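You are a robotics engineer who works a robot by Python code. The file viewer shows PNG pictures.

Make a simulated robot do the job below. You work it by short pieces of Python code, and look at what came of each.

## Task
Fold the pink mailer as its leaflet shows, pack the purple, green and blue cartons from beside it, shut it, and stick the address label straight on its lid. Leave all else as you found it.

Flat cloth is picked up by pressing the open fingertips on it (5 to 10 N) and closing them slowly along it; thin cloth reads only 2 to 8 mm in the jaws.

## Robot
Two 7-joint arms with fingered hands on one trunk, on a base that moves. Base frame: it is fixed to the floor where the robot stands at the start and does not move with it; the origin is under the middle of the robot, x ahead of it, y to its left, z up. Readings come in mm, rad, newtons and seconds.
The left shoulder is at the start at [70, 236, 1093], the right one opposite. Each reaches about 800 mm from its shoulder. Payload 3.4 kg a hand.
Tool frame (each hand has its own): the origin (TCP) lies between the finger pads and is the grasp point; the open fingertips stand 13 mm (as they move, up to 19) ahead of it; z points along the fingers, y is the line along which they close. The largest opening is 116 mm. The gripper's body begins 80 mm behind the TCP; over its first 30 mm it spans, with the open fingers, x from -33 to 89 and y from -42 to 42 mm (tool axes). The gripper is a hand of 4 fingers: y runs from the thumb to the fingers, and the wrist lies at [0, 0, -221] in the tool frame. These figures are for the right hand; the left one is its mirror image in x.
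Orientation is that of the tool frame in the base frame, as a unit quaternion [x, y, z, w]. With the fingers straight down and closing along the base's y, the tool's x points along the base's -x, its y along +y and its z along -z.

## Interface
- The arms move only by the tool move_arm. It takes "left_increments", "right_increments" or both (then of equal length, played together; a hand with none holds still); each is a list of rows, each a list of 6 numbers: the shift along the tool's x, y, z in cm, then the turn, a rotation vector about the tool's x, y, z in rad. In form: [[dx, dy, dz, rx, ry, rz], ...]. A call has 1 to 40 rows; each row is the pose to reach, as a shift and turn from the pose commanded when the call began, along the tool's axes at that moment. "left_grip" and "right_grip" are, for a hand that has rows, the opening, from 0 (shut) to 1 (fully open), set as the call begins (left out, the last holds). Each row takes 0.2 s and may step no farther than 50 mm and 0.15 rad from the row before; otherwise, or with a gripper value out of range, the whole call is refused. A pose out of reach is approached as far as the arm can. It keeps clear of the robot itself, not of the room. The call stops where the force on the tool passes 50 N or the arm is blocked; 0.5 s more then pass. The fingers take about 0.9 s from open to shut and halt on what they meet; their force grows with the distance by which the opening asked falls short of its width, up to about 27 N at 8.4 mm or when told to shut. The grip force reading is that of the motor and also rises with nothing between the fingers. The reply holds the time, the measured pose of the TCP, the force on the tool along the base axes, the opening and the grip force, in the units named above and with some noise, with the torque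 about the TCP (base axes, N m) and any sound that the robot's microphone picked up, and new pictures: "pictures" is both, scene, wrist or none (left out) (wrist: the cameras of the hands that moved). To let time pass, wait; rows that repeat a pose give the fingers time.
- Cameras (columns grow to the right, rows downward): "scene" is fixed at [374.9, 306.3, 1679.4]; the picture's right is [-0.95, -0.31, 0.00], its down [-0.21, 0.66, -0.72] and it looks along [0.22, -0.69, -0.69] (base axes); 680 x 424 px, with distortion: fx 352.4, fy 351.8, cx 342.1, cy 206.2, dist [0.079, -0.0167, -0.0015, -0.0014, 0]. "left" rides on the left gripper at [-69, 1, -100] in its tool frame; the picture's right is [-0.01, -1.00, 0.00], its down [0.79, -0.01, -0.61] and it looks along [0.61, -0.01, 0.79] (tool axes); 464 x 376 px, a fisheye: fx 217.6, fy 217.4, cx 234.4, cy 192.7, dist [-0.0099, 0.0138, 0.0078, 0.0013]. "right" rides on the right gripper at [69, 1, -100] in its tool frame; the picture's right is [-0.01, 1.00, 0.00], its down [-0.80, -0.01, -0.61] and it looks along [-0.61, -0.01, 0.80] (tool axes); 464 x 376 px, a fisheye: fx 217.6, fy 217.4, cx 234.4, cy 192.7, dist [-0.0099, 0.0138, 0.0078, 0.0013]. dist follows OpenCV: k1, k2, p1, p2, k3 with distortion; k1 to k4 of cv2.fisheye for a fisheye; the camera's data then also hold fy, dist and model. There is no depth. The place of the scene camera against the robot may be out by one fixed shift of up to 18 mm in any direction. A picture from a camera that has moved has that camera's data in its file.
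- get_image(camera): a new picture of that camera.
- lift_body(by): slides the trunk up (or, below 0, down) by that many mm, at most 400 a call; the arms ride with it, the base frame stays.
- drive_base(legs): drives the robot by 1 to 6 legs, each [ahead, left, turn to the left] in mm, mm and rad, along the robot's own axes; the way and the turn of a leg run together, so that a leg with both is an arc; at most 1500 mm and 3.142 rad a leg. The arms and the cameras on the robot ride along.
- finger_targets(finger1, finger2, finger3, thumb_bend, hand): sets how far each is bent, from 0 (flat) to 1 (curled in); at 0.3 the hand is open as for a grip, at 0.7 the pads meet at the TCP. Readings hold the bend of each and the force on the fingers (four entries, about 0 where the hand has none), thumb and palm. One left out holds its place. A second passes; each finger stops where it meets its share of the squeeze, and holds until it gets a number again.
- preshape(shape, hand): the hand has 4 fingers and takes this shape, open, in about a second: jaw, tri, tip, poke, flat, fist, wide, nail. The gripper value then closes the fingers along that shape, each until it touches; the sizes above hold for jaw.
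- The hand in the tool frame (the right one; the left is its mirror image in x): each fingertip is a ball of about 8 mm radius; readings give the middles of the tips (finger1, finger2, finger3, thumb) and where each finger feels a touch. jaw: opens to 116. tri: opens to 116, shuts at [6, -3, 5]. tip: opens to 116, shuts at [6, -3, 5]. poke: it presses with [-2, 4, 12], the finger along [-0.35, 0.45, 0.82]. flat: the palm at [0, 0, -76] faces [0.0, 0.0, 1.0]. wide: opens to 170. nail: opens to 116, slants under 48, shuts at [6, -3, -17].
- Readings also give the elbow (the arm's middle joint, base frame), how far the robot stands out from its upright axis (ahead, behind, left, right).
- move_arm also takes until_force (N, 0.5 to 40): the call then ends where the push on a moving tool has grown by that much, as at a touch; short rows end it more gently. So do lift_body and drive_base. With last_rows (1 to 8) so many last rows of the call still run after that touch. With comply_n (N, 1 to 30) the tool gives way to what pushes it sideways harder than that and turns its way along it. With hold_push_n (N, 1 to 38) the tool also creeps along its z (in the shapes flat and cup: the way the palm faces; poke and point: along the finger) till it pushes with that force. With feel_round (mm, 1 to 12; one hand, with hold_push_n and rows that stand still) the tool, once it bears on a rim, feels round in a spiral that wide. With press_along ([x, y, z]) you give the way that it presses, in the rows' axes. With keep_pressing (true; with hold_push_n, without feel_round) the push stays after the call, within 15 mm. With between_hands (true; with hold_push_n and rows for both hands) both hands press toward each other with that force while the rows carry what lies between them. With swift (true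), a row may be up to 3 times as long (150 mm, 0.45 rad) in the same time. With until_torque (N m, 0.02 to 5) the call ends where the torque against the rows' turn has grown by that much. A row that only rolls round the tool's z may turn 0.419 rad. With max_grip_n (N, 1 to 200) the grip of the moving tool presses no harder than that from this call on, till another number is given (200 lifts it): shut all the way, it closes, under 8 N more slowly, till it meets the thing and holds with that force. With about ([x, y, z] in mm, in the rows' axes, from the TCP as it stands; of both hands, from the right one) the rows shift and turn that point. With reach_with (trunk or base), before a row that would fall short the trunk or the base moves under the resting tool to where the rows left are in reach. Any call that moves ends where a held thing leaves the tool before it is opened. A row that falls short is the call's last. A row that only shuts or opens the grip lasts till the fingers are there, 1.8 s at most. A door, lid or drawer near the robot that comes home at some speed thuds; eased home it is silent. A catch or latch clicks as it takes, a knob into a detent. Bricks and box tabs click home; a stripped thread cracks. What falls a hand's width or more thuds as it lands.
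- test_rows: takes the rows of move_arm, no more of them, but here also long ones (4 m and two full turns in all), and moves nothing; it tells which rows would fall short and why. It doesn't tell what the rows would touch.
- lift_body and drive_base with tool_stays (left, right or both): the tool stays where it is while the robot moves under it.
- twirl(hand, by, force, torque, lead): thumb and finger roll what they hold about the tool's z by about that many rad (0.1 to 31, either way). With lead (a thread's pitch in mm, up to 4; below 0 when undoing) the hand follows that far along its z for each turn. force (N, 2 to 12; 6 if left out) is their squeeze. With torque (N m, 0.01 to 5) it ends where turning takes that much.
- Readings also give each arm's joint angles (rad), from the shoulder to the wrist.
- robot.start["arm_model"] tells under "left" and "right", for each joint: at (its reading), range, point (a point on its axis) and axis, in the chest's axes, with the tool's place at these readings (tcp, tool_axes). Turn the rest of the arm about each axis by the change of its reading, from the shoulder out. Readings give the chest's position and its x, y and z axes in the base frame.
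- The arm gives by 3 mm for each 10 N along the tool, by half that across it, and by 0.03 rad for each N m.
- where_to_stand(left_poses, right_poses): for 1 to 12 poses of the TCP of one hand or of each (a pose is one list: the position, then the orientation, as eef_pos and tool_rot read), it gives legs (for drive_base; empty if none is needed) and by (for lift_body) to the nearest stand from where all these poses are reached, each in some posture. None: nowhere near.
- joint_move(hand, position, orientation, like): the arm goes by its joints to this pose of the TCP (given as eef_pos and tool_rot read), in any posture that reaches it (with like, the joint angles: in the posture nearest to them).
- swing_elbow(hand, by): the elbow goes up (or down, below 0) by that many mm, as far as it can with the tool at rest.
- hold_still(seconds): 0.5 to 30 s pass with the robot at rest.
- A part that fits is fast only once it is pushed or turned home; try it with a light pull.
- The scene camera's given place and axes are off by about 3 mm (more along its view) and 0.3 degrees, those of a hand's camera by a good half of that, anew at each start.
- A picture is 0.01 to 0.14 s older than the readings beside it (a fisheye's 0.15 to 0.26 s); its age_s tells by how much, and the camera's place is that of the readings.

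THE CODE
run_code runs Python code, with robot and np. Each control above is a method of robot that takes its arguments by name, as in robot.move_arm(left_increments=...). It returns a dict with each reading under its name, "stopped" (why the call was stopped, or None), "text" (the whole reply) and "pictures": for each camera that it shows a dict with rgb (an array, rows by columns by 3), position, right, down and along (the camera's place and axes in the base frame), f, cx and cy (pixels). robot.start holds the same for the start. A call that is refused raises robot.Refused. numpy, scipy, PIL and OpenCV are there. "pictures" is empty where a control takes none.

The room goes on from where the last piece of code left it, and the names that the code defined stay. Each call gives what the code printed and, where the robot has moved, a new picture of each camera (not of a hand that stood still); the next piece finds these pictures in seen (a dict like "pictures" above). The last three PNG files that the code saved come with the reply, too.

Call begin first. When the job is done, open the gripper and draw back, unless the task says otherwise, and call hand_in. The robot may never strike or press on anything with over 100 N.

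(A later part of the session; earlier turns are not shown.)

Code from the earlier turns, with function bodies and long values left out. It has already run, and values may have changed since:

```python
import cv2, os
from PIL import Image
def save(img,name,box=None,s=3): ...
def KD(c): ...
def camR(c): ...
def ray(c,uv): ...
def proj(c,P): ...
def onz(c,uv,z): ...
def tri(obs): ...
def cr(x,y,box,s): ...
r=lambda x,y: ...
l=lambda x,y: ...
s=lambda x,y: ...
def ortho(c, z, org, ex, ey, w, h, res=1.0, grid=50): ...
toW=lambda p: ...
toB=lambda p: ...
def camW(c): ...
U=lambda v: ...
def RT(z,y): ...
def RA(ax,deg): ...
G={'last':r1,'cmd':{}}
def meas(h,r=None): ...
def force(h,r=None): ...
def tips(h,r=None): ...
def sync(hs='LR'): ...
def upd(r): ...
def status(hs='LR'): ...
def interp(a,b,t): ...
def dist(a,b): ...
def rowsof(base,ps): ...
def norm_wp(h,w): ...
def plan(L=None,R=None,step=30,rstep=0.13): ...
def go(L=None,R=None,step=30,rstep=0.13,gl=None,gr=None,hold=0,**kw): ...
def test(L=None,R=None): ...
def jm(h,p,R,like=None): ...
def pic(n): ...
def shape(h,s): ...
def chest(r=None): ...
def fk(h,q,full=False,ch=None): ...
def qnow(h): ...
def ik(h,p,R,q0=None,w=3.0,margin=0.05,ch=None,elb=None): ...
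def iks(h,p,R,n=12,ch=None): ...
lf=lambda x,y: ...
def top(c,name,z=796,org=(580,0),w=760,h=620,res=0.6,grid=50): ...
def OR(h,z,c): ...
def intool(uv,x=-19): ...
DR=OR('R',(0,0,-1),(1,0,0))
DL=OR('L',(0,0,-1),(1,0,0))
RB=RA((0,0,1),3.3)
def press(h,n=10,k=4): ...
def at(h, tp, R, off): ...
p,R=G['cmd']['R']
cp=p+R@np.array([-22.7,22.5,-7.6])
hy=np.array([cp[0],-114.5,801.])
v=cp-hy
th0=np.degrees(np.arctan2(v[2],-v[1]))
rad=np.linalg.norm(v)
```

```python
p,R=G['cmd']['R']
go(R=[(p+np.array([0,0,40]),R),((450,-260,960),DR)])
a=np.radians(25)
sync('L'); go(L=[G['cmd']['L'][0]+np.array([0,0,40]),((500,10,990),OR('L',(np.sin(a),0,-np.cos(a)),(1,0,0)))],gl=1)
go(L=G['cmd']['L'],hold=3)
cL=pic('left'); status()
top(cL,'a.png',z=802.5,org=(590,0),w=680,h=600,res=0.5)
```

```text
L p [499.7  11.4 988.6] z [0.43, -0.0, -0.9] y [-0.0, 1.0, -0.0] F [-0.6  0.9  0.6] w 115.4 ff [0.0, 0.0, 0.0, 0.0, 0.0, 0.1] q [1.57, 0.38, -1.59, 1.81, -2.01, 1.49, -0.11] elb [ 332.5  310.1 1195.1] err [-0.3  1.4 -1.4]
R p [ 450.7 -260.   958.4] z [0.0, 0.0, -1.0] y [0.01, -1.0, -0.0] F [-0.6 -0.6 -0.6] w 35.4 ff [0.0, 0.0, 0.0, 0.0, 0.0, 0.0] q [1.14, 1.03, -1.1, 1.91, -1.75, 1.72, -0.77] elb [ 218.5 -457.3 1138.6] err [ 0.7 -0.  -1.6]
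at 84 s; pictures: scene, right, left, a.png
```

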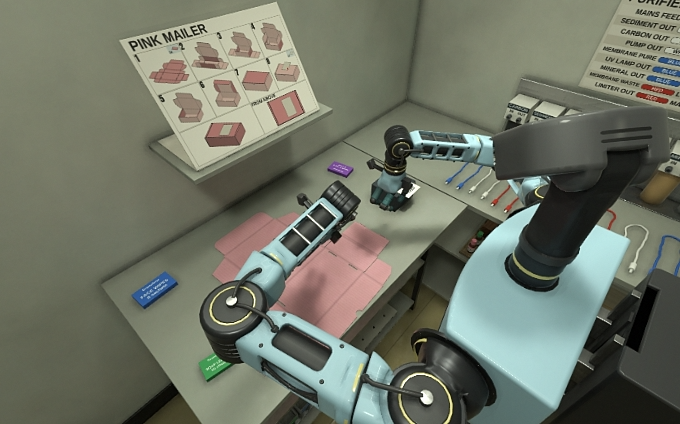

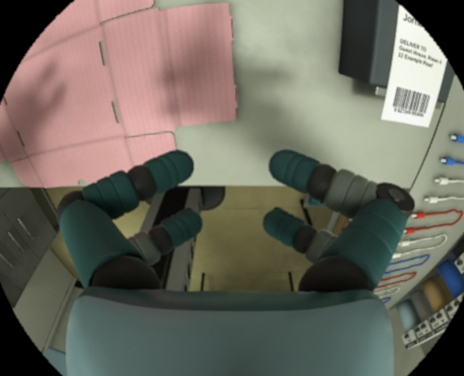

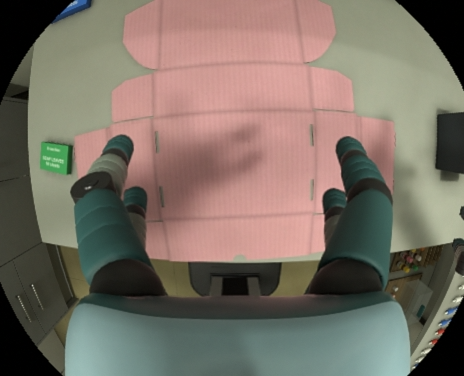

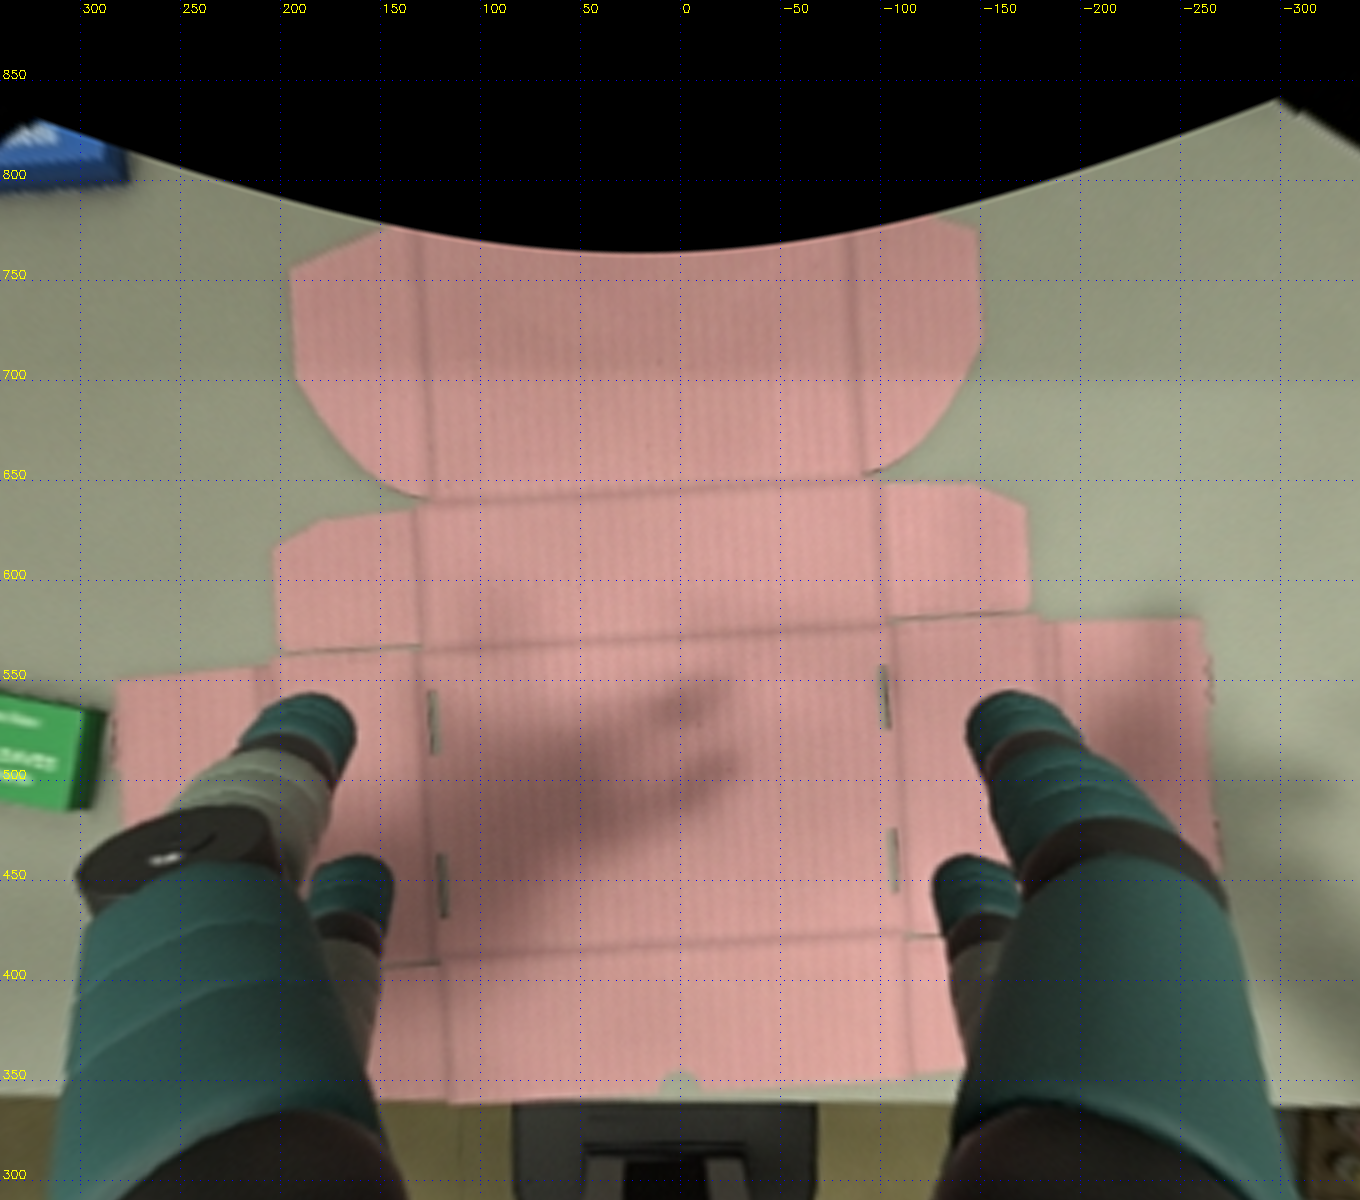

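```python
RB=RA((0,0,1),3.2)
go(L=((494,8.5,835),RB@DL),gl=0.8)
go(L=(494,8.5,805),step=4,until_force=3)
go(L=G['cmd']['L'],hold=3,hold_push_n=8); status('L')
z=G['cmd']['L'][0][2]
go(L=[((494,0,z),RB@DL),((428,-6,z),DL)],step=8,hold_push_n=8); status('L')
go(L=G['cmd']['L'][0]+np.array([0,0,30]))
go(L=((470,20,930),OR('L',(0.2,0,-1),(1,0,0))),hold=2)
cL=pic('left')
top(cL,'a.png',z=802.5,org=(480,0),w=680,h=440,res=0.5)
```

```text
!! stopped in row 7 (left hand): the force on the tool changed by as much as was asked; the commanded pose now lies on the row's line, as far along as the tool got
   STOP stopped in row 7 (left hand): the force on the tool changed by as much as was asked; the commanded pose now lies on the row's line, as far along as the tool got
L p [496.1   9.  815.1] z [0.01, -0.0, -1.0] y [-0.06, 1.0, -0.0] F [0.8 1.7 9.1] w 92.4 ff [0.2, 3.2, 2.7, 0.0, 3.1, 0.1] q [1.27, 0.18, -1.65, 1.21, -1.81, 1.34, -0.43] elb [ 329.5  253.7 1112.9] err [0. 0. 0.]
L p [428.4  -6.1 815.9] z [0.0, 0.0, -1.0] y [0.0, 1.0, 0.0] F [2.1 0.3 5.2] w 91.2 ff [1.3, 1.6, 2.8, 0.0, 0.4, 0.0] q [1.26, 0.24, -1.69, 1.51, -1.87, 1.36, -0.25] elb [ 327.9  272.3 1108.1] err [0. 0. 0.]
at 94 s; pictures: scene, left, a.png
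```

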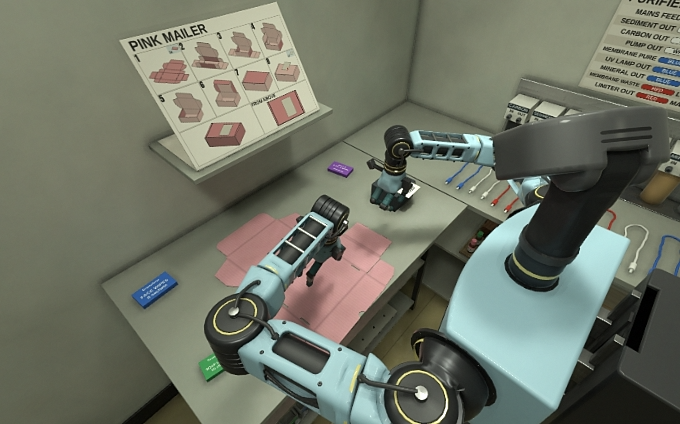

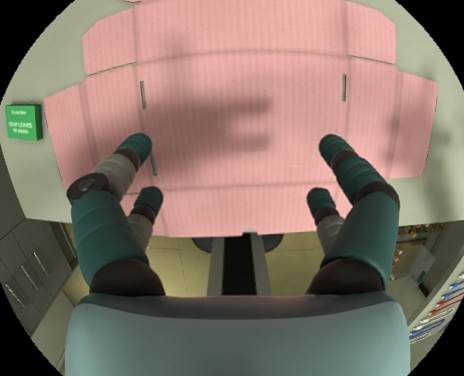

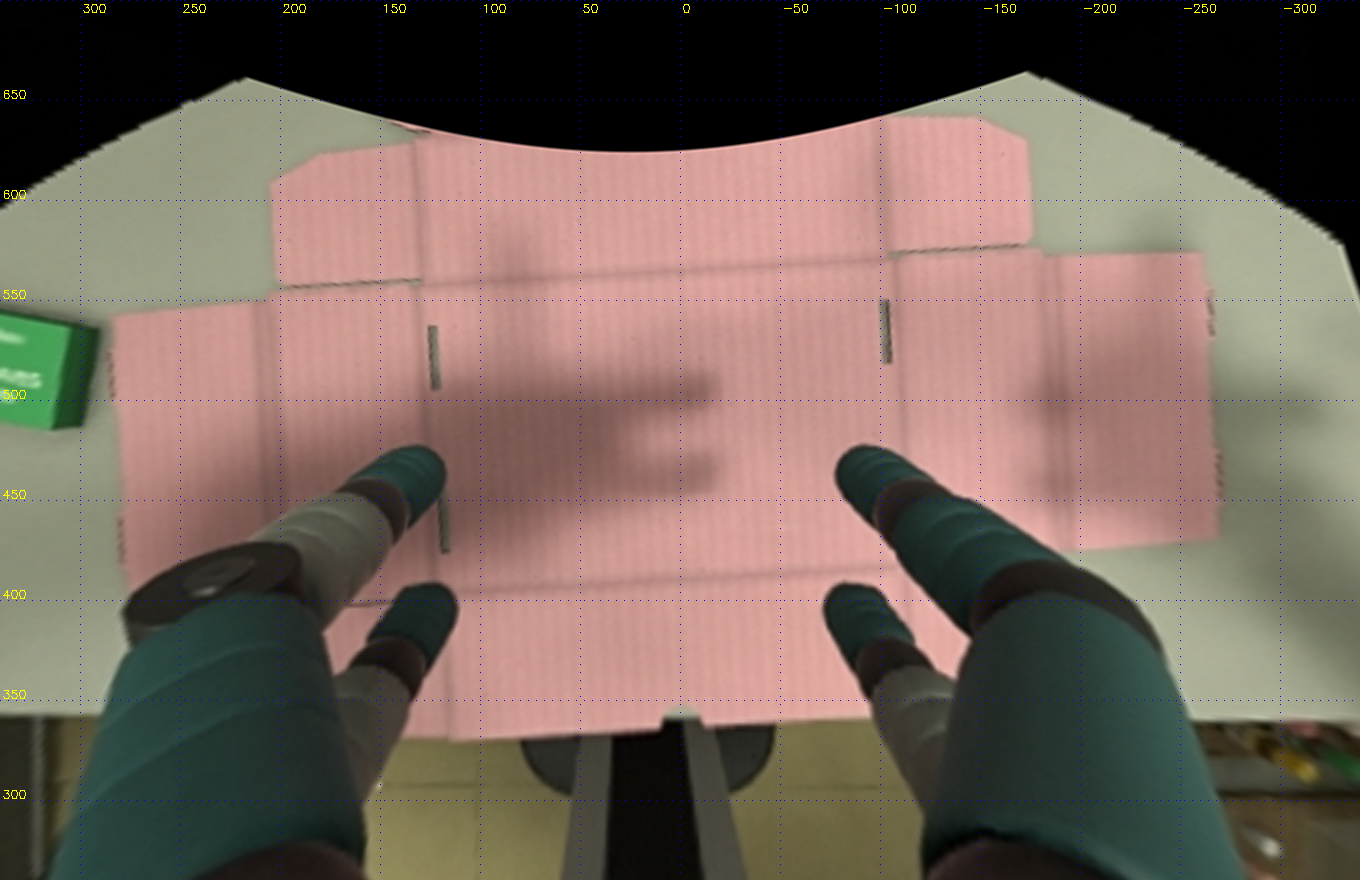

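```python
shape('R','jaw')
SL=OR('L',(0,0,-1),(0,1,0)); SR=OR('R',(0,0,-1),(0,-1,0))   # cameras outboard
go(L=[((520,200,920),OR('L',(0,0,-1),(1,1,0))),((575,245,850),SL)],R=[((520,-230,920),OR('R',(0,0,-1),(1,-1,0))),((597,-228,850),SR)],gl=0,gr=0)
go(L=(575,245,822),R=(597,-228,822),hold=2)
go(L=(575,245,800),step=2,until_force=2); go(R=(597,-228,800),step=2,until_force=2)
status(); print(tips('L'),tips('R'))
```

```text
!! stopped in row 5 (left hand): the force on the tool changed by as much as was asked; the commanded pose now lies on the row's line, as far along as the tool got
   STOP stopped in row 5 (left hand): the force on the tool changed by as much as was asked; the commanded pose now lies on the row's line, as far along as the tool got
   !! stopped in row 6 (right hand): the force on the tool changed by as much as was asked; the commanded pose now lies on the row's line, as far along as the tool got
   STOP stopped in row 6 (right hand): the force on the tool changed by as much as was asked; the commanded pose now lies on the row's line, as far along as the tool got
L p [575.2 244.9 813.3] z [-0.0, 0.01, -1.0] y [-1.0, -0.0, 0.0] F [-0.3 -0.3  0.3] w 0.1 ff [0.1, 0.2, 0.1, 0.1, 0.0, 0.0] q [1.24, 0.57, -1.51, 1.05, -1.76, 1.33, 0.5] elb [ 297.9  359.8 1115.6] err [-0.1 -0.   0. ]
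R p [ 598.7 -226.1  813.5] z [0.0, 0.0, -1.0] y [-1.0, -0.01, -0.0] F [-1.2 -0.4  0.9] w 0.0 ff [0.1, 0.1, 0.0, 0.1, 0.1, 0.1] q [1.11, 0.39, -1.16, 0.84, -2.04, 1.44, 0.38] elb [ 305.9 -318.2 1088.8] err [0. 0. 0.]
[[570.8 263.8 808. ]
 [571.3 226.  809.3]
 [581.  226.7 809.3]
 [578.8 264.6 809.5]] [[ 593.6 -245.7  809.7]
 [ 594.1 -206.6  809.1]
 [ 602.7 -207.1  809.9]
 [ 603.7 -244.8  810.7]]
at 103 s; pictures: scene, right, left
```

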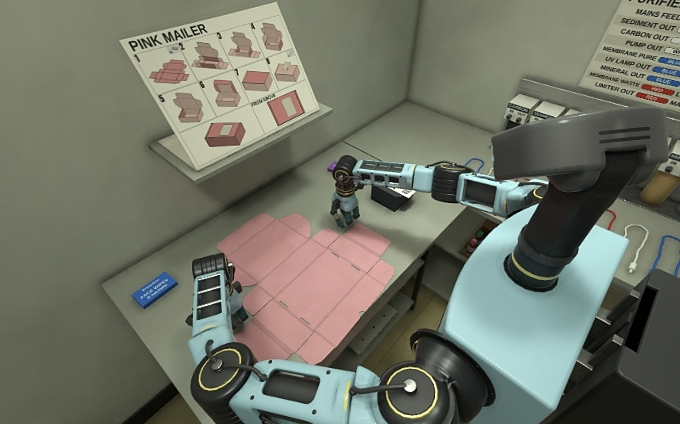

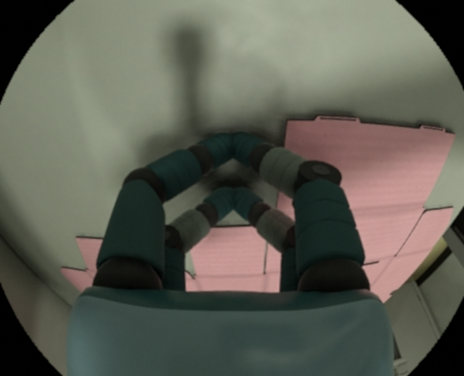

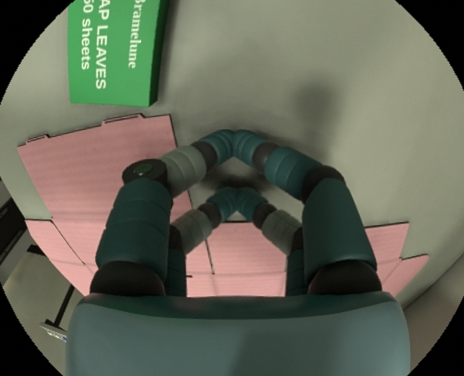

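```python
zl=G['cmd']['L'][0][2]-0.3; zr=G['cmd']['R'][0][2]-0.6
go(L=[(560,245,zl),(545,243,zl),(526,240,zl)],R=[(580,-228,zr),(548,-230,zr),(526,-232,zr)],step=5)
status()
go(L=[(535,240,830),(535,240,900)],R=[(535,-232,830),(535,-232,900)],hold=2)
cL=pic('left');cR=pic('right')
a=top(cL,None,z=802.5,org=(470,0),w=680,h=400,res=0.6);b=top(cR,None,z=802.5,org=(470,0),w=680,h=400,res=0.6)
Image.fromarray(np.vstack([a,b])).save('a.png')
```

```text
L p [526.  239.3 815. ] z [-0.0, 0.01, -1.0] y [-1.0, -0.0, 0.0] F [0.5 0.7 1.5] w 0.1 ff [0.1, 0.0, 0.0, 0.0, 0.0, 0.0] q [1.21, 0.74, -1.53, 1.38, -1.8, 1.33, 0.67] elb [ 273.9  396.5 1118.7] err [ 0.  -0.7  2. ]
R p [ 525.  -232.8  813.4] z [0.01, 0.0, -1.0] y [-1.0, -0.0, -0.01] F [0.6 0.1 1.5] w 0.0 ff [0.0, 0.0, 0.0, 0.0, 0.0, 0.0] q [0.96, 0.68, -1.15, 1.39, -2.03, 1.48, 0.62] elb [ 259.8 -388.7 1073.6] err [-1.  -0.8  0.5]
at 108 s; pictures: scene, right, left, a.png
```

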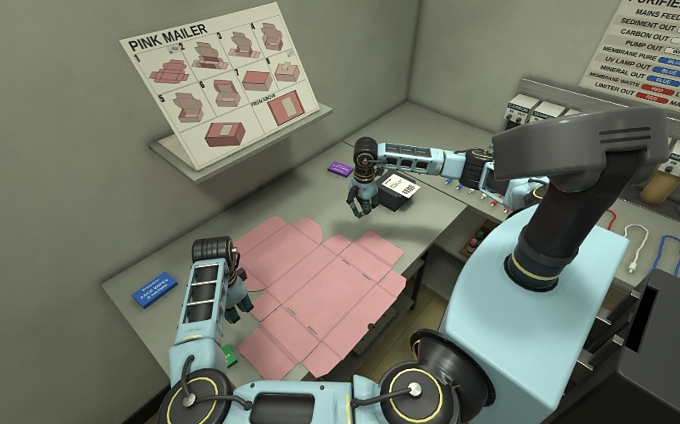

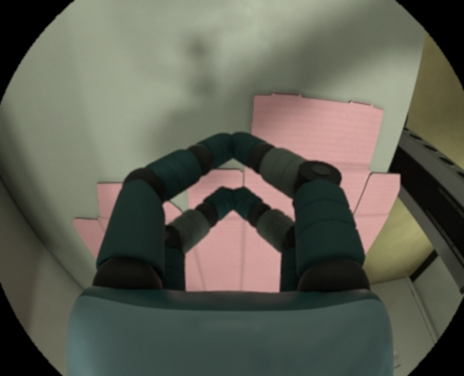

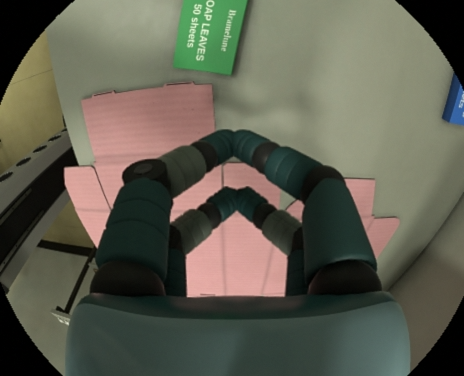

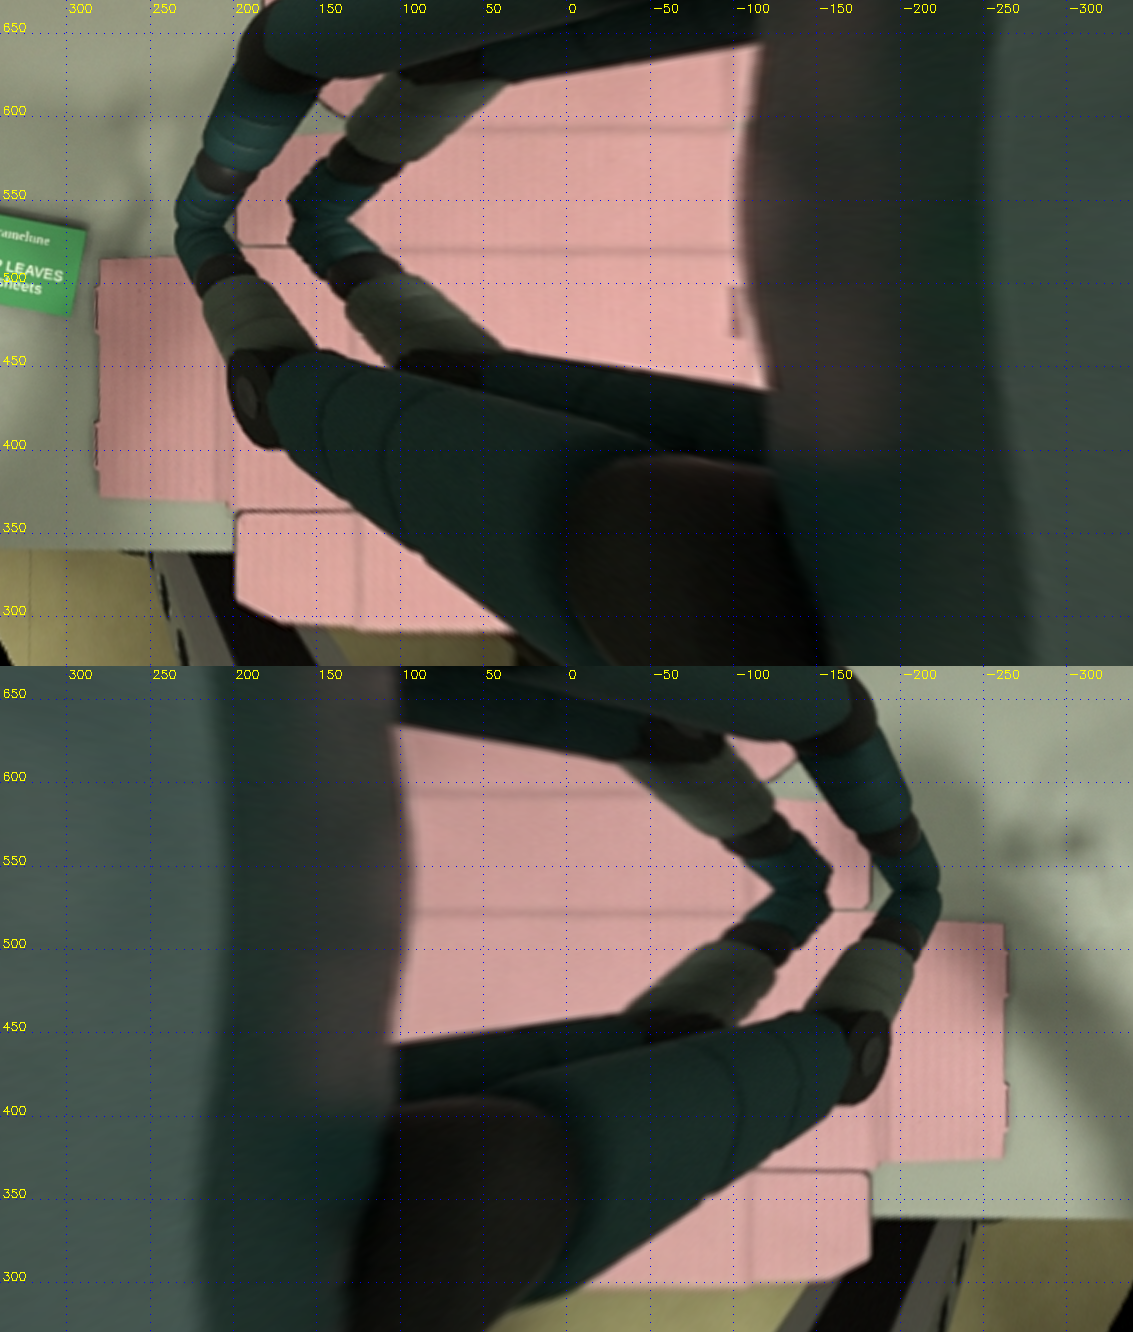

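```python
BOX=dict(c=np.array([443.5,9.5,801.3]),yaw=0.1)
def B(u,v,w=0): return BOX['c']+RA((0,0,1),BOX['yaw'])@np.array([u,v,w],float)
def Bd(u,v,w=0): return RA((0,0,1),BOX['yaw'])@np.array([u,v,w],float)
def hold_down(h,p,R,g,n=15):
    gk={'gl' if h=='L' else 'gr':g}
    go(**{h:((p[0],p[1],826),R)},**gk)
    go(**{h:(p[0],p[1],808)},step=3,until_force=3)
    go(**{h:G['cmd'][h]},hold=5,hold_push_n=n,keep_pressing=True)
go(L=((468,62,900),DL),gl=0.5)
hold_down('L',(468,62),DL,0.5); status('L')
shape('R','nail')
def tiltR(a): return OR('R',(np.sin(np.radians(a)),0,-np.cos(np.radians(a))),(0,-1,0))
offN=(0,30,-17)
wp=[((330,-150,900),tiltR(10)),at('R',(268,-62,850),tiltR(35),offN),at('R',(268,-62,788),tiltR(35),offN),at('R',(308,-62,788),tiltR(35),offN)]
test(R=wp)
go(R=wp[:2],gr=0.38); status('R'); print(tips('R'))
```

```text
!! stopped in row 6 (left hand): the force on the tool changed by as much as was asked; the commanded pose now lies on the row's line, as far along as the tool got
   STOP stopped in row 6 (left hand): the force on the tool changed by as much as was asked; the commanded pose now lies on the row's line, as far along as the tool got
L p [467.2  61.5 816.2] z [0.0, -0.0, -1.0] y [0.0, 1.0, -0.0] F [-1.2  1.7 15.8] w 58.2 ff [2.0, 5.4, 3.1, 0.0, 6.0, 0.1] q [1.24, 0.41, -1.63, 1.5, -1.87, 1.36, -0.44] elb [ 314.   318.6 1108.9] err [0. 0. 0.]
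every row is in reach
right fingertips at the last pose, as now bent (base frame): [[405.0, -242.0, 752.0], [420.0, -207.0, 752.0], [509.0, -248.0, 820.0], [496.0, -284.0, 825.0]]
R p [298.4 -64.6 852.1] z [0.58, 0.0, -0.81] y [-0.81, -0.0, -0.58] F [-0.6  0.4 -0.1] w 43.4 ff [0.0, 0.1, 0.0, 0.1, 0.0, 0.1] q [1.1, 0.49, -1.98, 2.42, -2.87, 1.79, 2.0] elb [ 287.8 -341.5 1072.3] err [-3.9 -2.6 -1.2]
[[269.1 -83.6 849.1]
 [267.1 -45.2 848. ]
 [311.8 -45.6 880.4]
 [311.9 -83.5 880.6]]
at 120 s; pictures: scene, right, left
```

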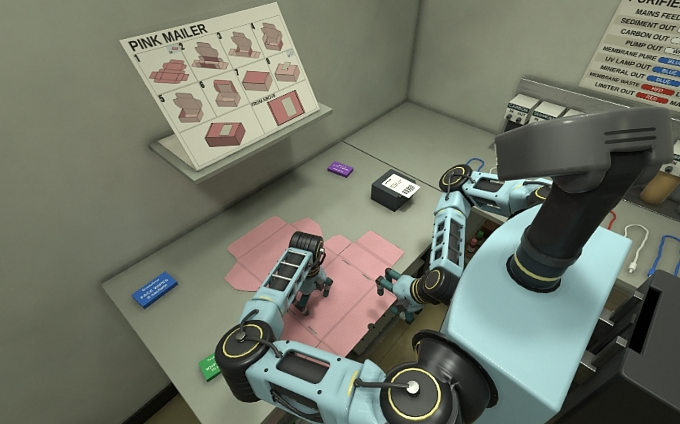

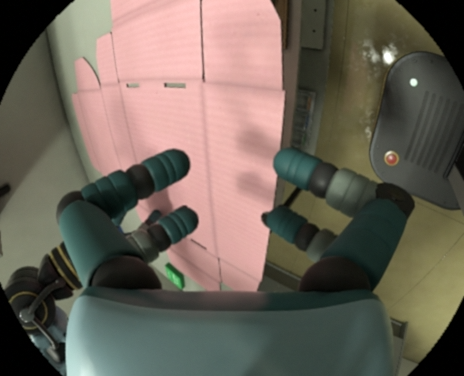

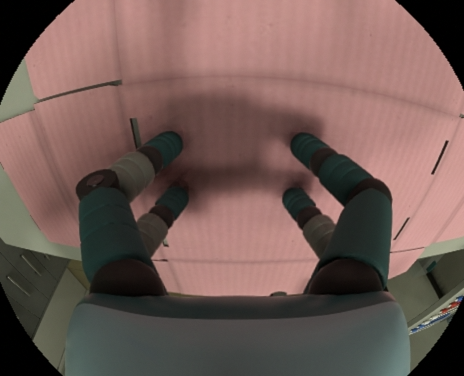

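```python
offN=np.mean(np.array(G['last']['right_fingertips'])[:2],0); print(offN)
go(R=[at('R',(270,-62,789),tiltR(35),offN),at('R',(308,-62,789),tiltR(35),offN)],step=15,hold=1); status('R'); print(tips('R'))
def arcpt(h,d0,n0,th,r,off):
    t=np.radians(th); d0=np.array(d0,float); n0=np.array(n0,float)
    return np.array(h,float)+r*(d0*np.cos(t)+n0*np.sin(t))-off*(-d0*np.sin(t)+n0*np.cos(t))
hF=B(-77.5,-71.5)
for th in (10,20,35,50,70,90):
    go(R=at('R',arcpt(hF,Bd(-1,0),(0,0,1),th,57,9.5),tiltR(35-th*0.15),offN),step=5,hold=2)
    print(th,force('R'),force('L'),G['last']['right_finger forces'],G['last'].get('right_touch'))
    if np.linalg.norm(force('R'))>12: break
```

```text
[ -0.3  26.8 -14.7]
R p [335.4 -64.4 792. ] z [0.58, -0.0, -0.82] y [-0.82, 0.0, -0.58] F [-0.4  0.2 -0.2] w 43.4 ff [0.1, 0.0, 0.0, 0.0, 0.0, 0.0] q [1.28, 0.39, -2.2, 2.2, -2.82, 1.52, 2.16] elb [ 311.  -319.2 1101.9] err [-3.  -2.1 -0.3]
[[306.  -83.2 789.1]
 [304.1 -44.8 787.9]
 [348.9 -45.4 820.2]
 [348.9 -83.3 820.5]]
10 [-0.3 -1.9 -2.5] [ 0.1 -0.  15.2] [1.2, 1.3, 0.1, 0.0, 0.0, 0.1] [[18.8, 30.7, -28.4], [-18.9, 31.4, -28.1], None, None]
20 [ 0.1 -0.9 -3.7] [ 0.9  0.1 15.4] [2.0, 2.0, 0.0, 0.1, 0.1, 0.0] [[18.7, 26.5, -23.6], [-19.2, 27.4, -23.4], None, None]
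35 [-1.5 -1.6 -5.8] [ 0.3 -1.  15.6] [2.8, 2.8, 0.0, 0.0, 0.0, 0.1] [[19.1, 22.5, -17.3], [-18.6, 22.8, -17.6], None, None]
50 [-1.8 -1.1 -5.3] [ 0.8 -1.4 14.9] [2.3, 2.5, 0.1, 0.0, 0.0, 0.0] [[19.4, 21.5, -17.1], [-19.1, 22.4, -16.6], None, None]
70 [-3.6 -0.8 -4. ] [ 0.7  0.6 14.2] [1.7, 2.4, 0.1, 0.0, 0.0, 0.1] [[18.8, 20.9, -14.4], [-19.3, 21.6, -15.1], None, None]
90 [-2.6 -1.7 -2.7] [ 2.7 -0.4 16.4] [1.2, 2.6, 0.0, 0.1, 0.0, 0.0] [[18.1, 20.6, -12.7], [-19.1, 22.3, -13.4], None, None]
at 131 s; pictures: scene, right
```

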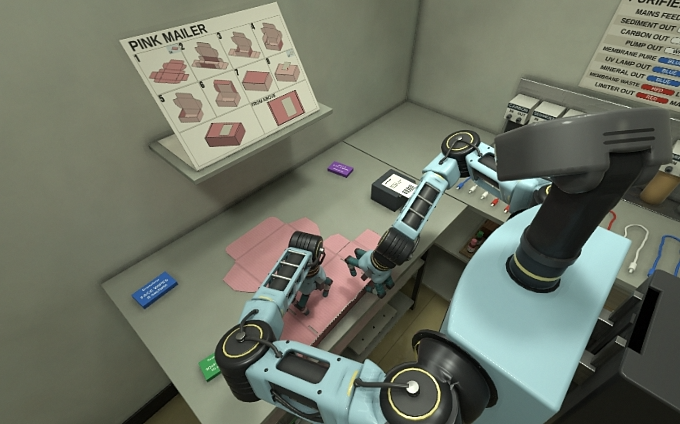

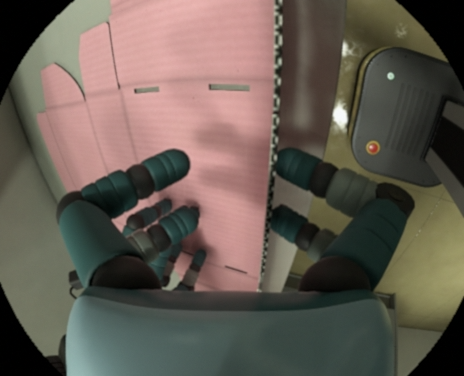

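```python
# panel model: each panel has a frame (origin on hinge, e=along hinge, d=away from hinge, n=inner face normal)
DIM=dict(hu=77.5,hv=117.5,ev=115,hf=71.5,hb=73.5,hs=71,strip=8.5,hi=70,lid=150,lv=108,dust=65.5,tuck=66,ear=71.5)
ANG=dict(F=0,Bk=0,FL=0,FR=0,BL=0,BR=0,SL=0,SR=0,TL=0,TR=0,IL=0,IR=0,Lid=0,DL=0,DR=0,Tk=0)
def fold(o,d,n,th):
    t=np.radians(th); return o,d*np.cos(t)+n*np.sin(t),-d*np.sin(t)+n*np.cos(t)
def frames(A=None):
    A={**ANG,**(A or {})}; D=DIM; u,v,w=Bd(1,0),Bd(0,1),np.array([0,0,1.]); c=BOX['c']; Fm={}
    Fm['F']=fold(c-u*D['hu'],-u,w,A['F'])+(v,); Fm['Bk']=fold(c+u*D['hu'],u,w,A['Bk'])+(v,)
    for sd,sg in(('L',1),('R',-1)):
        for k,wl in(('F','F'),('B','Bk')):
            o,d,n,_=Fm[wl]; Fm[k+sd]=fold(o+sg*v*D['ev'],sg*v,n,A[k+sd])+(d,)
        Fm['S'+sd]=fold(c+sg*v*D['hv'],sg*v,w,A['S'+sd])+(u,)
        o,d,n,_=Fm['S'+sd]; Fm['T'+sd]=fold(o+d*D['hs'],d,n,A['T'+sd])+(u,)
        o,d,n,_=Fm['T'+sd]; Fm['I'+sd]=fold(o+d*D['strip'],d,n,A['I'+sd])+(u,)
    o,d,n,_=Fm['Bk']; Fm['Lid']=fold(o+d*D['hb'],d,n,A['Lid'])+(v,)
    o,d,n,_=Fm['Lid']; Fm['Tk']=fold(o+d*D['lid'],d,n,A['Tk'])+(v,)
    for sd,sg in(('L',1),('R',-1)): Fm['D'+sd]=fold(o+sg*v*D['lv'],sg*v,n,A['D'+sd])+(d,)
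    return Fm
def PP(k,a,b,off=0,A=None):
    o,d,n,e=frames(A)[k]; return o+d*a+e*b+n*off
def polys(A=None):
    D=DIM; Fm=frames(A); out={}
    rect=lambda h,w:[(0,-w),(h,-w),(h,w),(0,w)]
    sh=dict(F=rect(D['hf'],D['ev']),Bk=rect(D['hb'],D['ev']),Lid=rect(D['lid'],D['lv']),Tk=[(0,-104),(46,-104),(60,-98),(66,-84),(66,84),(60,98),(46,104),(0,104)])
    for sd in'LR':
        for k in'FB': sh[k+sd]=[(0,3),(D['ear'],3),(D['ear'],55),(48,68),(0,71)]
        sh['S'+sd]=rect(D['hs'],78); sh['T'+sd]=rect(D['strip'],73); sh['I'+sd]=rect(D['hi'],72)
        sh['D'+sd]=[(0,3),(18,7),(35,19),(52,40),(65.5,68),(65.5,122),(0,143)]
    for k,p in sh.items():
        o,d,n,e=Fm[k]; out[k]=np.array([o+d*a+e*b for a,b in p])
    out['base']=np.array([B(a*D['hu'],b*D['hv']) for a,b in((-1,-1),(1,-1),(1,1),(-1,1))])
    return out
def overlay(c,A=None,s=2.5,box=None,only=None,col=(0,255,0),pts=None):
    im=c['rgb']; box=box or (0,0,im.shape[1],im.shape[0])
    im=cv2.resize(im[box[1]:box[3],box[0]:box[2]],None,fx=s,fy=s,interpolation=cv2.INTER_CUBIC)
    f=lambda P:((proj(c,P)-box[:2]+.5)*s-.5)
    for k,P in polys(A).items():
        if only is not None and k not in only: continue
        Q=np.vstack([np.linspace(P[i],P[(i+1)%len(P)],max(2,int(np.linalg.norm(P[i]-P[(i+1)%len(P)])/3))) for i in range(len(P))])
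        ok=((Q-c['position'])@c['along'])>5
        for x,y in f(Q[ok]) if ok.any() else []:
            if 0<=x<im.shape[1]-1 and 0<=y<im.shape[0]-1: im[int(y):int(y)+2,int(x):int(x)+2]=col
    if pts is not None:
        for x,y in f(np.array(pts,float).reshape(-1,3)): cv2.circle(im,(int(x),int(y)),4,(255,255,0),1)
    return im
def show(name,*ims):
    h=max(i.shape[0] for i in ims)
    Image.fromarray(np.hstack([np.pad(i,((0,h-i.shape[0]),(0,0),(0,0))) for i in ims])).save(name)
def angle_from(c,uv,k,r,A=None):
    # angles of panel k at which the ray meets the cylinder of radius r about its hinge
    A=dict(A or {}); A[k]=0; o,d,n,e=frames(A)[k]; dr=ray(c,uv); p=c['position']-o
    a=np.array([p@d,p@n]); b=np.array([dr@d,dr@n]); disc=(a@b)**2-(b@b)*(a@a-r*r)
    if disc<0: return None
    return [(round(float(np.degrees(np.arctan2(*(a+b*t)[::-1]))),1),round(float((p+dr*t)@e),1)) for t in((-(a@b)-np.sqrt(disc))/(b@b),(-(a@b)+np.sqrt(disc))/(b@b))]
def pushF(th,r=57): return at('R',arcpt(hF,Bd(-1,0),(0,0,1),th,r,9.5),tiltR(35-min(th,90)*0.15),offN)
for th in (100,110,100,90,80,70,60):
    go(R=pushF(th),step=5,hold=2)
    print(th,force('R'),G['last']['right_finger forces'],G['last'].get('right_touch'))
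    if sum(G['last']['right_finger forces'])<0.5: break
c=pic('right'); show('a.png',overlay(c,dict(F=80)))
```

```text
100 [-3.6 -1.4 -2.1] [0.9, 2.7, 0.1, 0.1, 0.1, 0.0] [[18.2, 21.4, -12.1], [-19.7, 22.2, -13.0], None, None]
110 [-3.3 -0.6 -1.2] [0.6, 2.5, 0.0, 0.0, 0.0, 0.0] [[18.1, 20.9, -10.6], [-19.0, 22.2, -11.9], None, None]
100 [-2.8  0.6 -1. ] [0.3, 1.5, 0.0, 0.0, 0.0, 0.0] [[18.2, 20.2, -12.4], [-19.1, 21.6, -12.0], None, None]
90 [-1.8  0.6 -1. ] [0.2, 0.9, 0.0, 0.0, 0.0, 0.0] [None, [-18.7, 20.8, -12.9], None, None]
80 [-0.1 -0.3 -0.7] [0.1, 0.6, 0.0, 0.1, 0.1, 0.1] [None, [-19.0, 20.2, -14.0], None, None]
70 [ 0.6 -0.4 -0.4] [0.1, 0.0, 0.0, 0.1, 0.0, 0.1] None
at 139 s; pictures: scene, right, a.png
```

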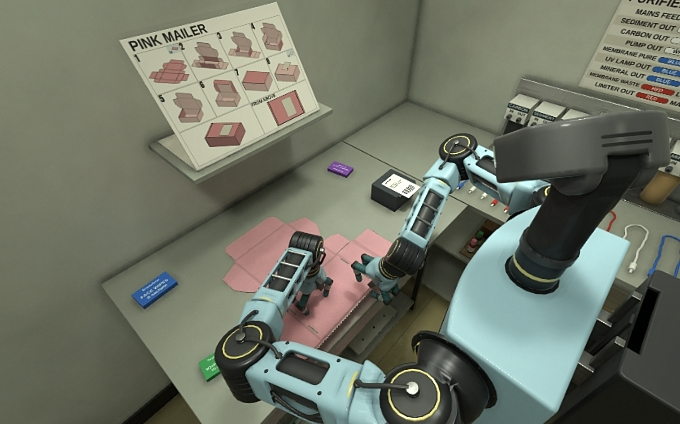

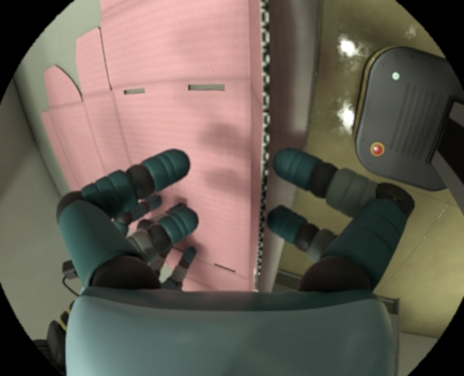

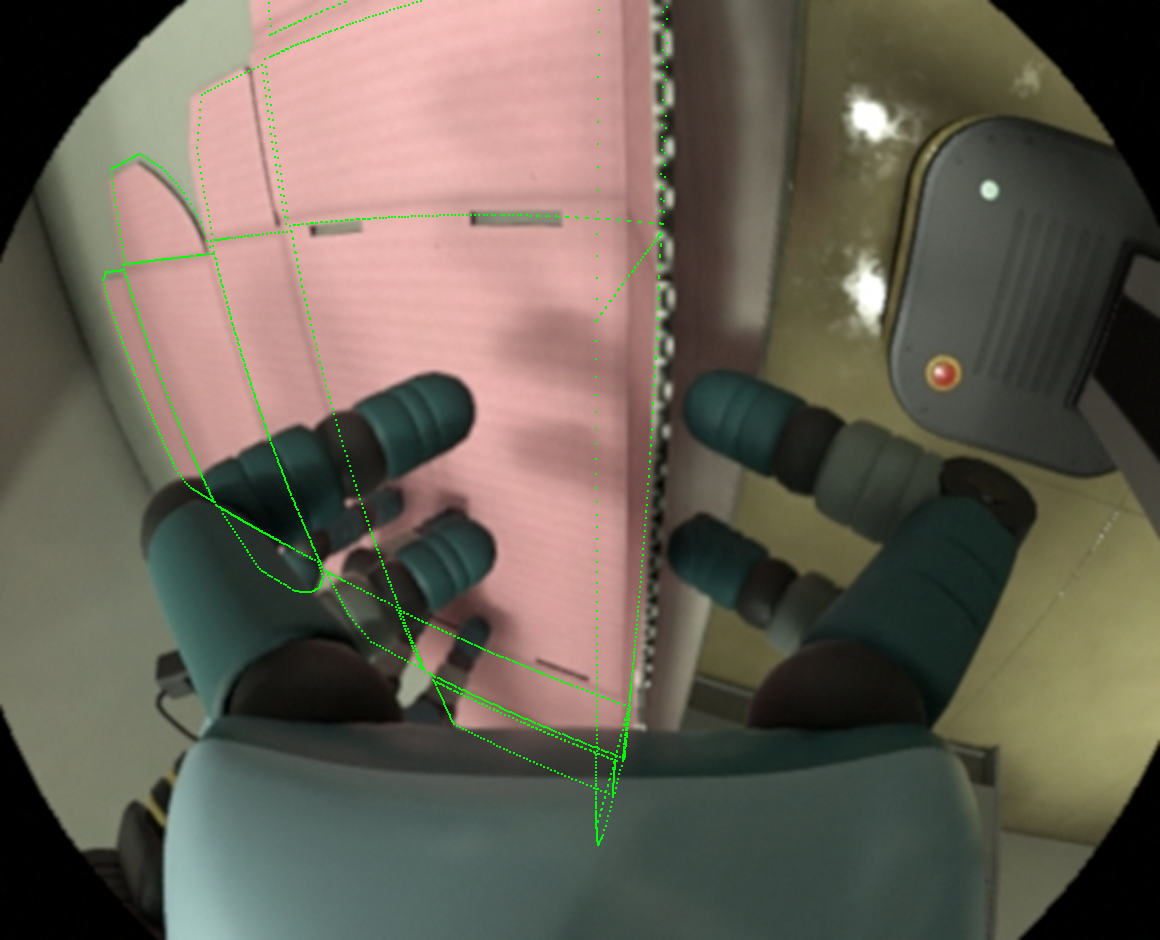

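```python
go(R=[pushF(t) for t in (80,90,100,110,120,127)],step=6,hold=3); print(force('R'),G['last']['right_finger forces'])
c1=pic('right')
go(R=[pushF(t) for t in (115,100,88,78)],step=6,hold=1); print(force('R'),G['last']['right_finger forces'])
p,R=G['cmd']['R']
go(R=[(p+np.array([0,0,45]),R),((420,-190,950),OR('R',(0.0,0.25,-1),(0,-1,0)))],hold=2)
c=pic('right'); cL=pic('left'); show('a.png',overlay(c,dict(F=92),s=2),overlay(cL,dict(F=92),s=2))
```

```text
[-3.5  0.3  1.8] [0.0, 4.5, 0.0, 0.1, 0.0, 0.1]
[ 0.5 -0.4 -1.1] [0.1, 0.0, 0.0, 0.0, 0.1, 0.0]
at 147 s; pictures: scene, right, a.png
```

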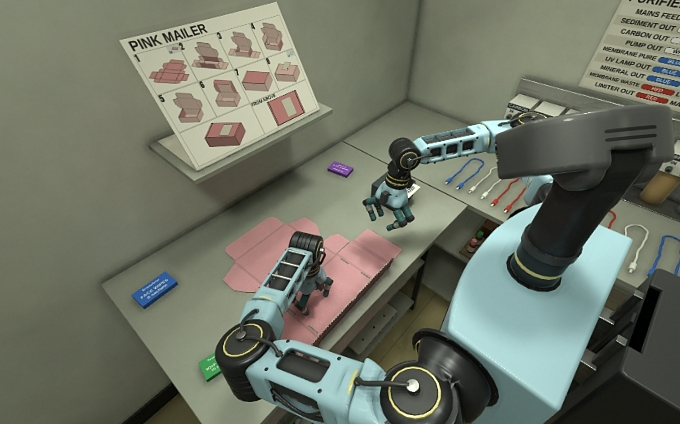

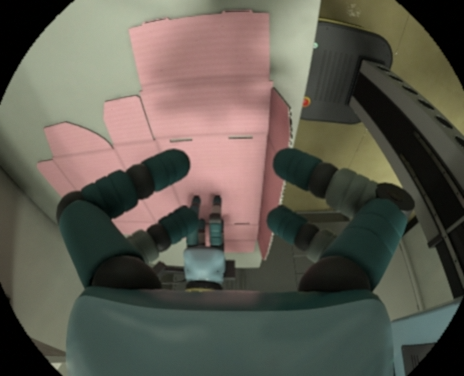

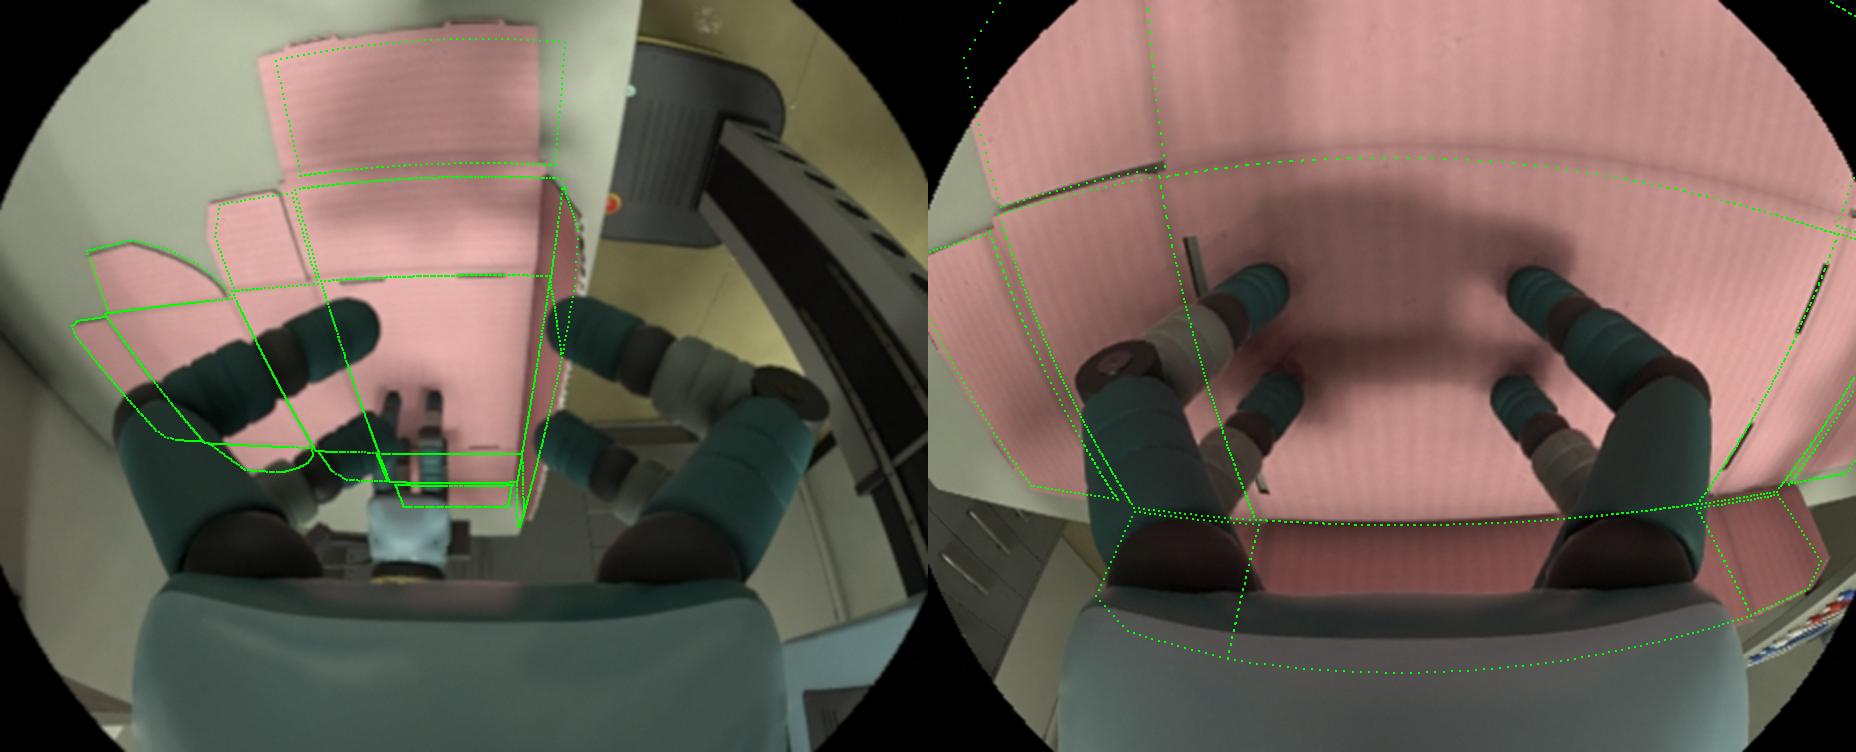

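```python
def pinkness(im):
    f=im.astype(float); return (f[...,0]-f[...,1])/(f[...,0]+f[...,1]+20)
def fitslots(cs,apply=True,win=(34,16),verbose=True):
    src=[];dst=[]
    for c in cs:
        for su in(-1,1):
            for sv in(-1,1):
                m=np.array([41*su,113*sv]); ctr=B(*m)
                im=ortho(c,802.0,ctr,Bd(0,-1),Bd(1,0),2*win[1],2*win[0],0.5,0)
                pk=pinkness(im); med=np.median(pk)
                if med<0.06: continue
                n,lab,stt,cen=cv2.connectedComponentsWithStats((pk<med*0.62).astype(np.uint8))
                for i in range(1,n):
                    x,y,w,h,a=stt[i]
                    if 52<h<72 and w<22 and y>0 and y+h<im.shape[0] and x>0 and x+w<im.shape[1]:
                        q=ctr+Bd(0,-1)*(cen[i][0]-im.shape[1]/2)*.5+Bd(1,0)*(im.shape[0]/2-(y+h/2-.5))*.5
                        src.append(m);dst.append(q[:2])
    src=np.array(src,float);dst=np.array(dst)
    if len(src)<2: print('slots found',len(src)); return
    a=src-src.mean(0);b=dst-dst.mean(0); t=np.arctan2((a[:,0]*b[:,1]-a[:,1]*b[:,0]).sum(),(a*b).sum())
    R2=np.array([[np.cos(t),-np.sin(t)],[np.sin(t),np.cos(t)]]); cc=dst.mean(0)-R2@src.mean(0)
    if verbose: print('slots',len(src),'c',cc,'yaw',round(np.degrees(t),2),'res',(dst-src@R2.T-cc).round(1).tolist())
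    if apply: BOX['c'][:2]=cc; BOX['yaw']=np.degrees(t)
sync('L'); p,R=G['cmd']['L']
go(L=[(p+np.array([0,0,80]),R),((450,20,960),OR('L',(0.25,0,-1),(1,0,0)))],gl=0.5); go(L=G['cmd']['L'],gl=1,hold=4)
cL=pic('left');cR=pic('right'); fitslots([cL]); fitslots([cR],False)
show('a.png',overlay(cR,dict(F=88),s=3,box=(100,0,364,300)),overlay(cL,dict(F=88),s=2.5,box=(30,0,440,300)))
```

```text
slots 4 c [449.8   8.5] yaw 1.62 res [[0.2, 0.7], [0.5, -0.6], [-0.2, 0.6], [-0.5, -0.7]]
slots 2 c [448.3   3.6] yaw 1.52 res [[1.5, 0.0], [-1.5, -0.0]]
at 151 s; pictures: scene, left, a.png
```

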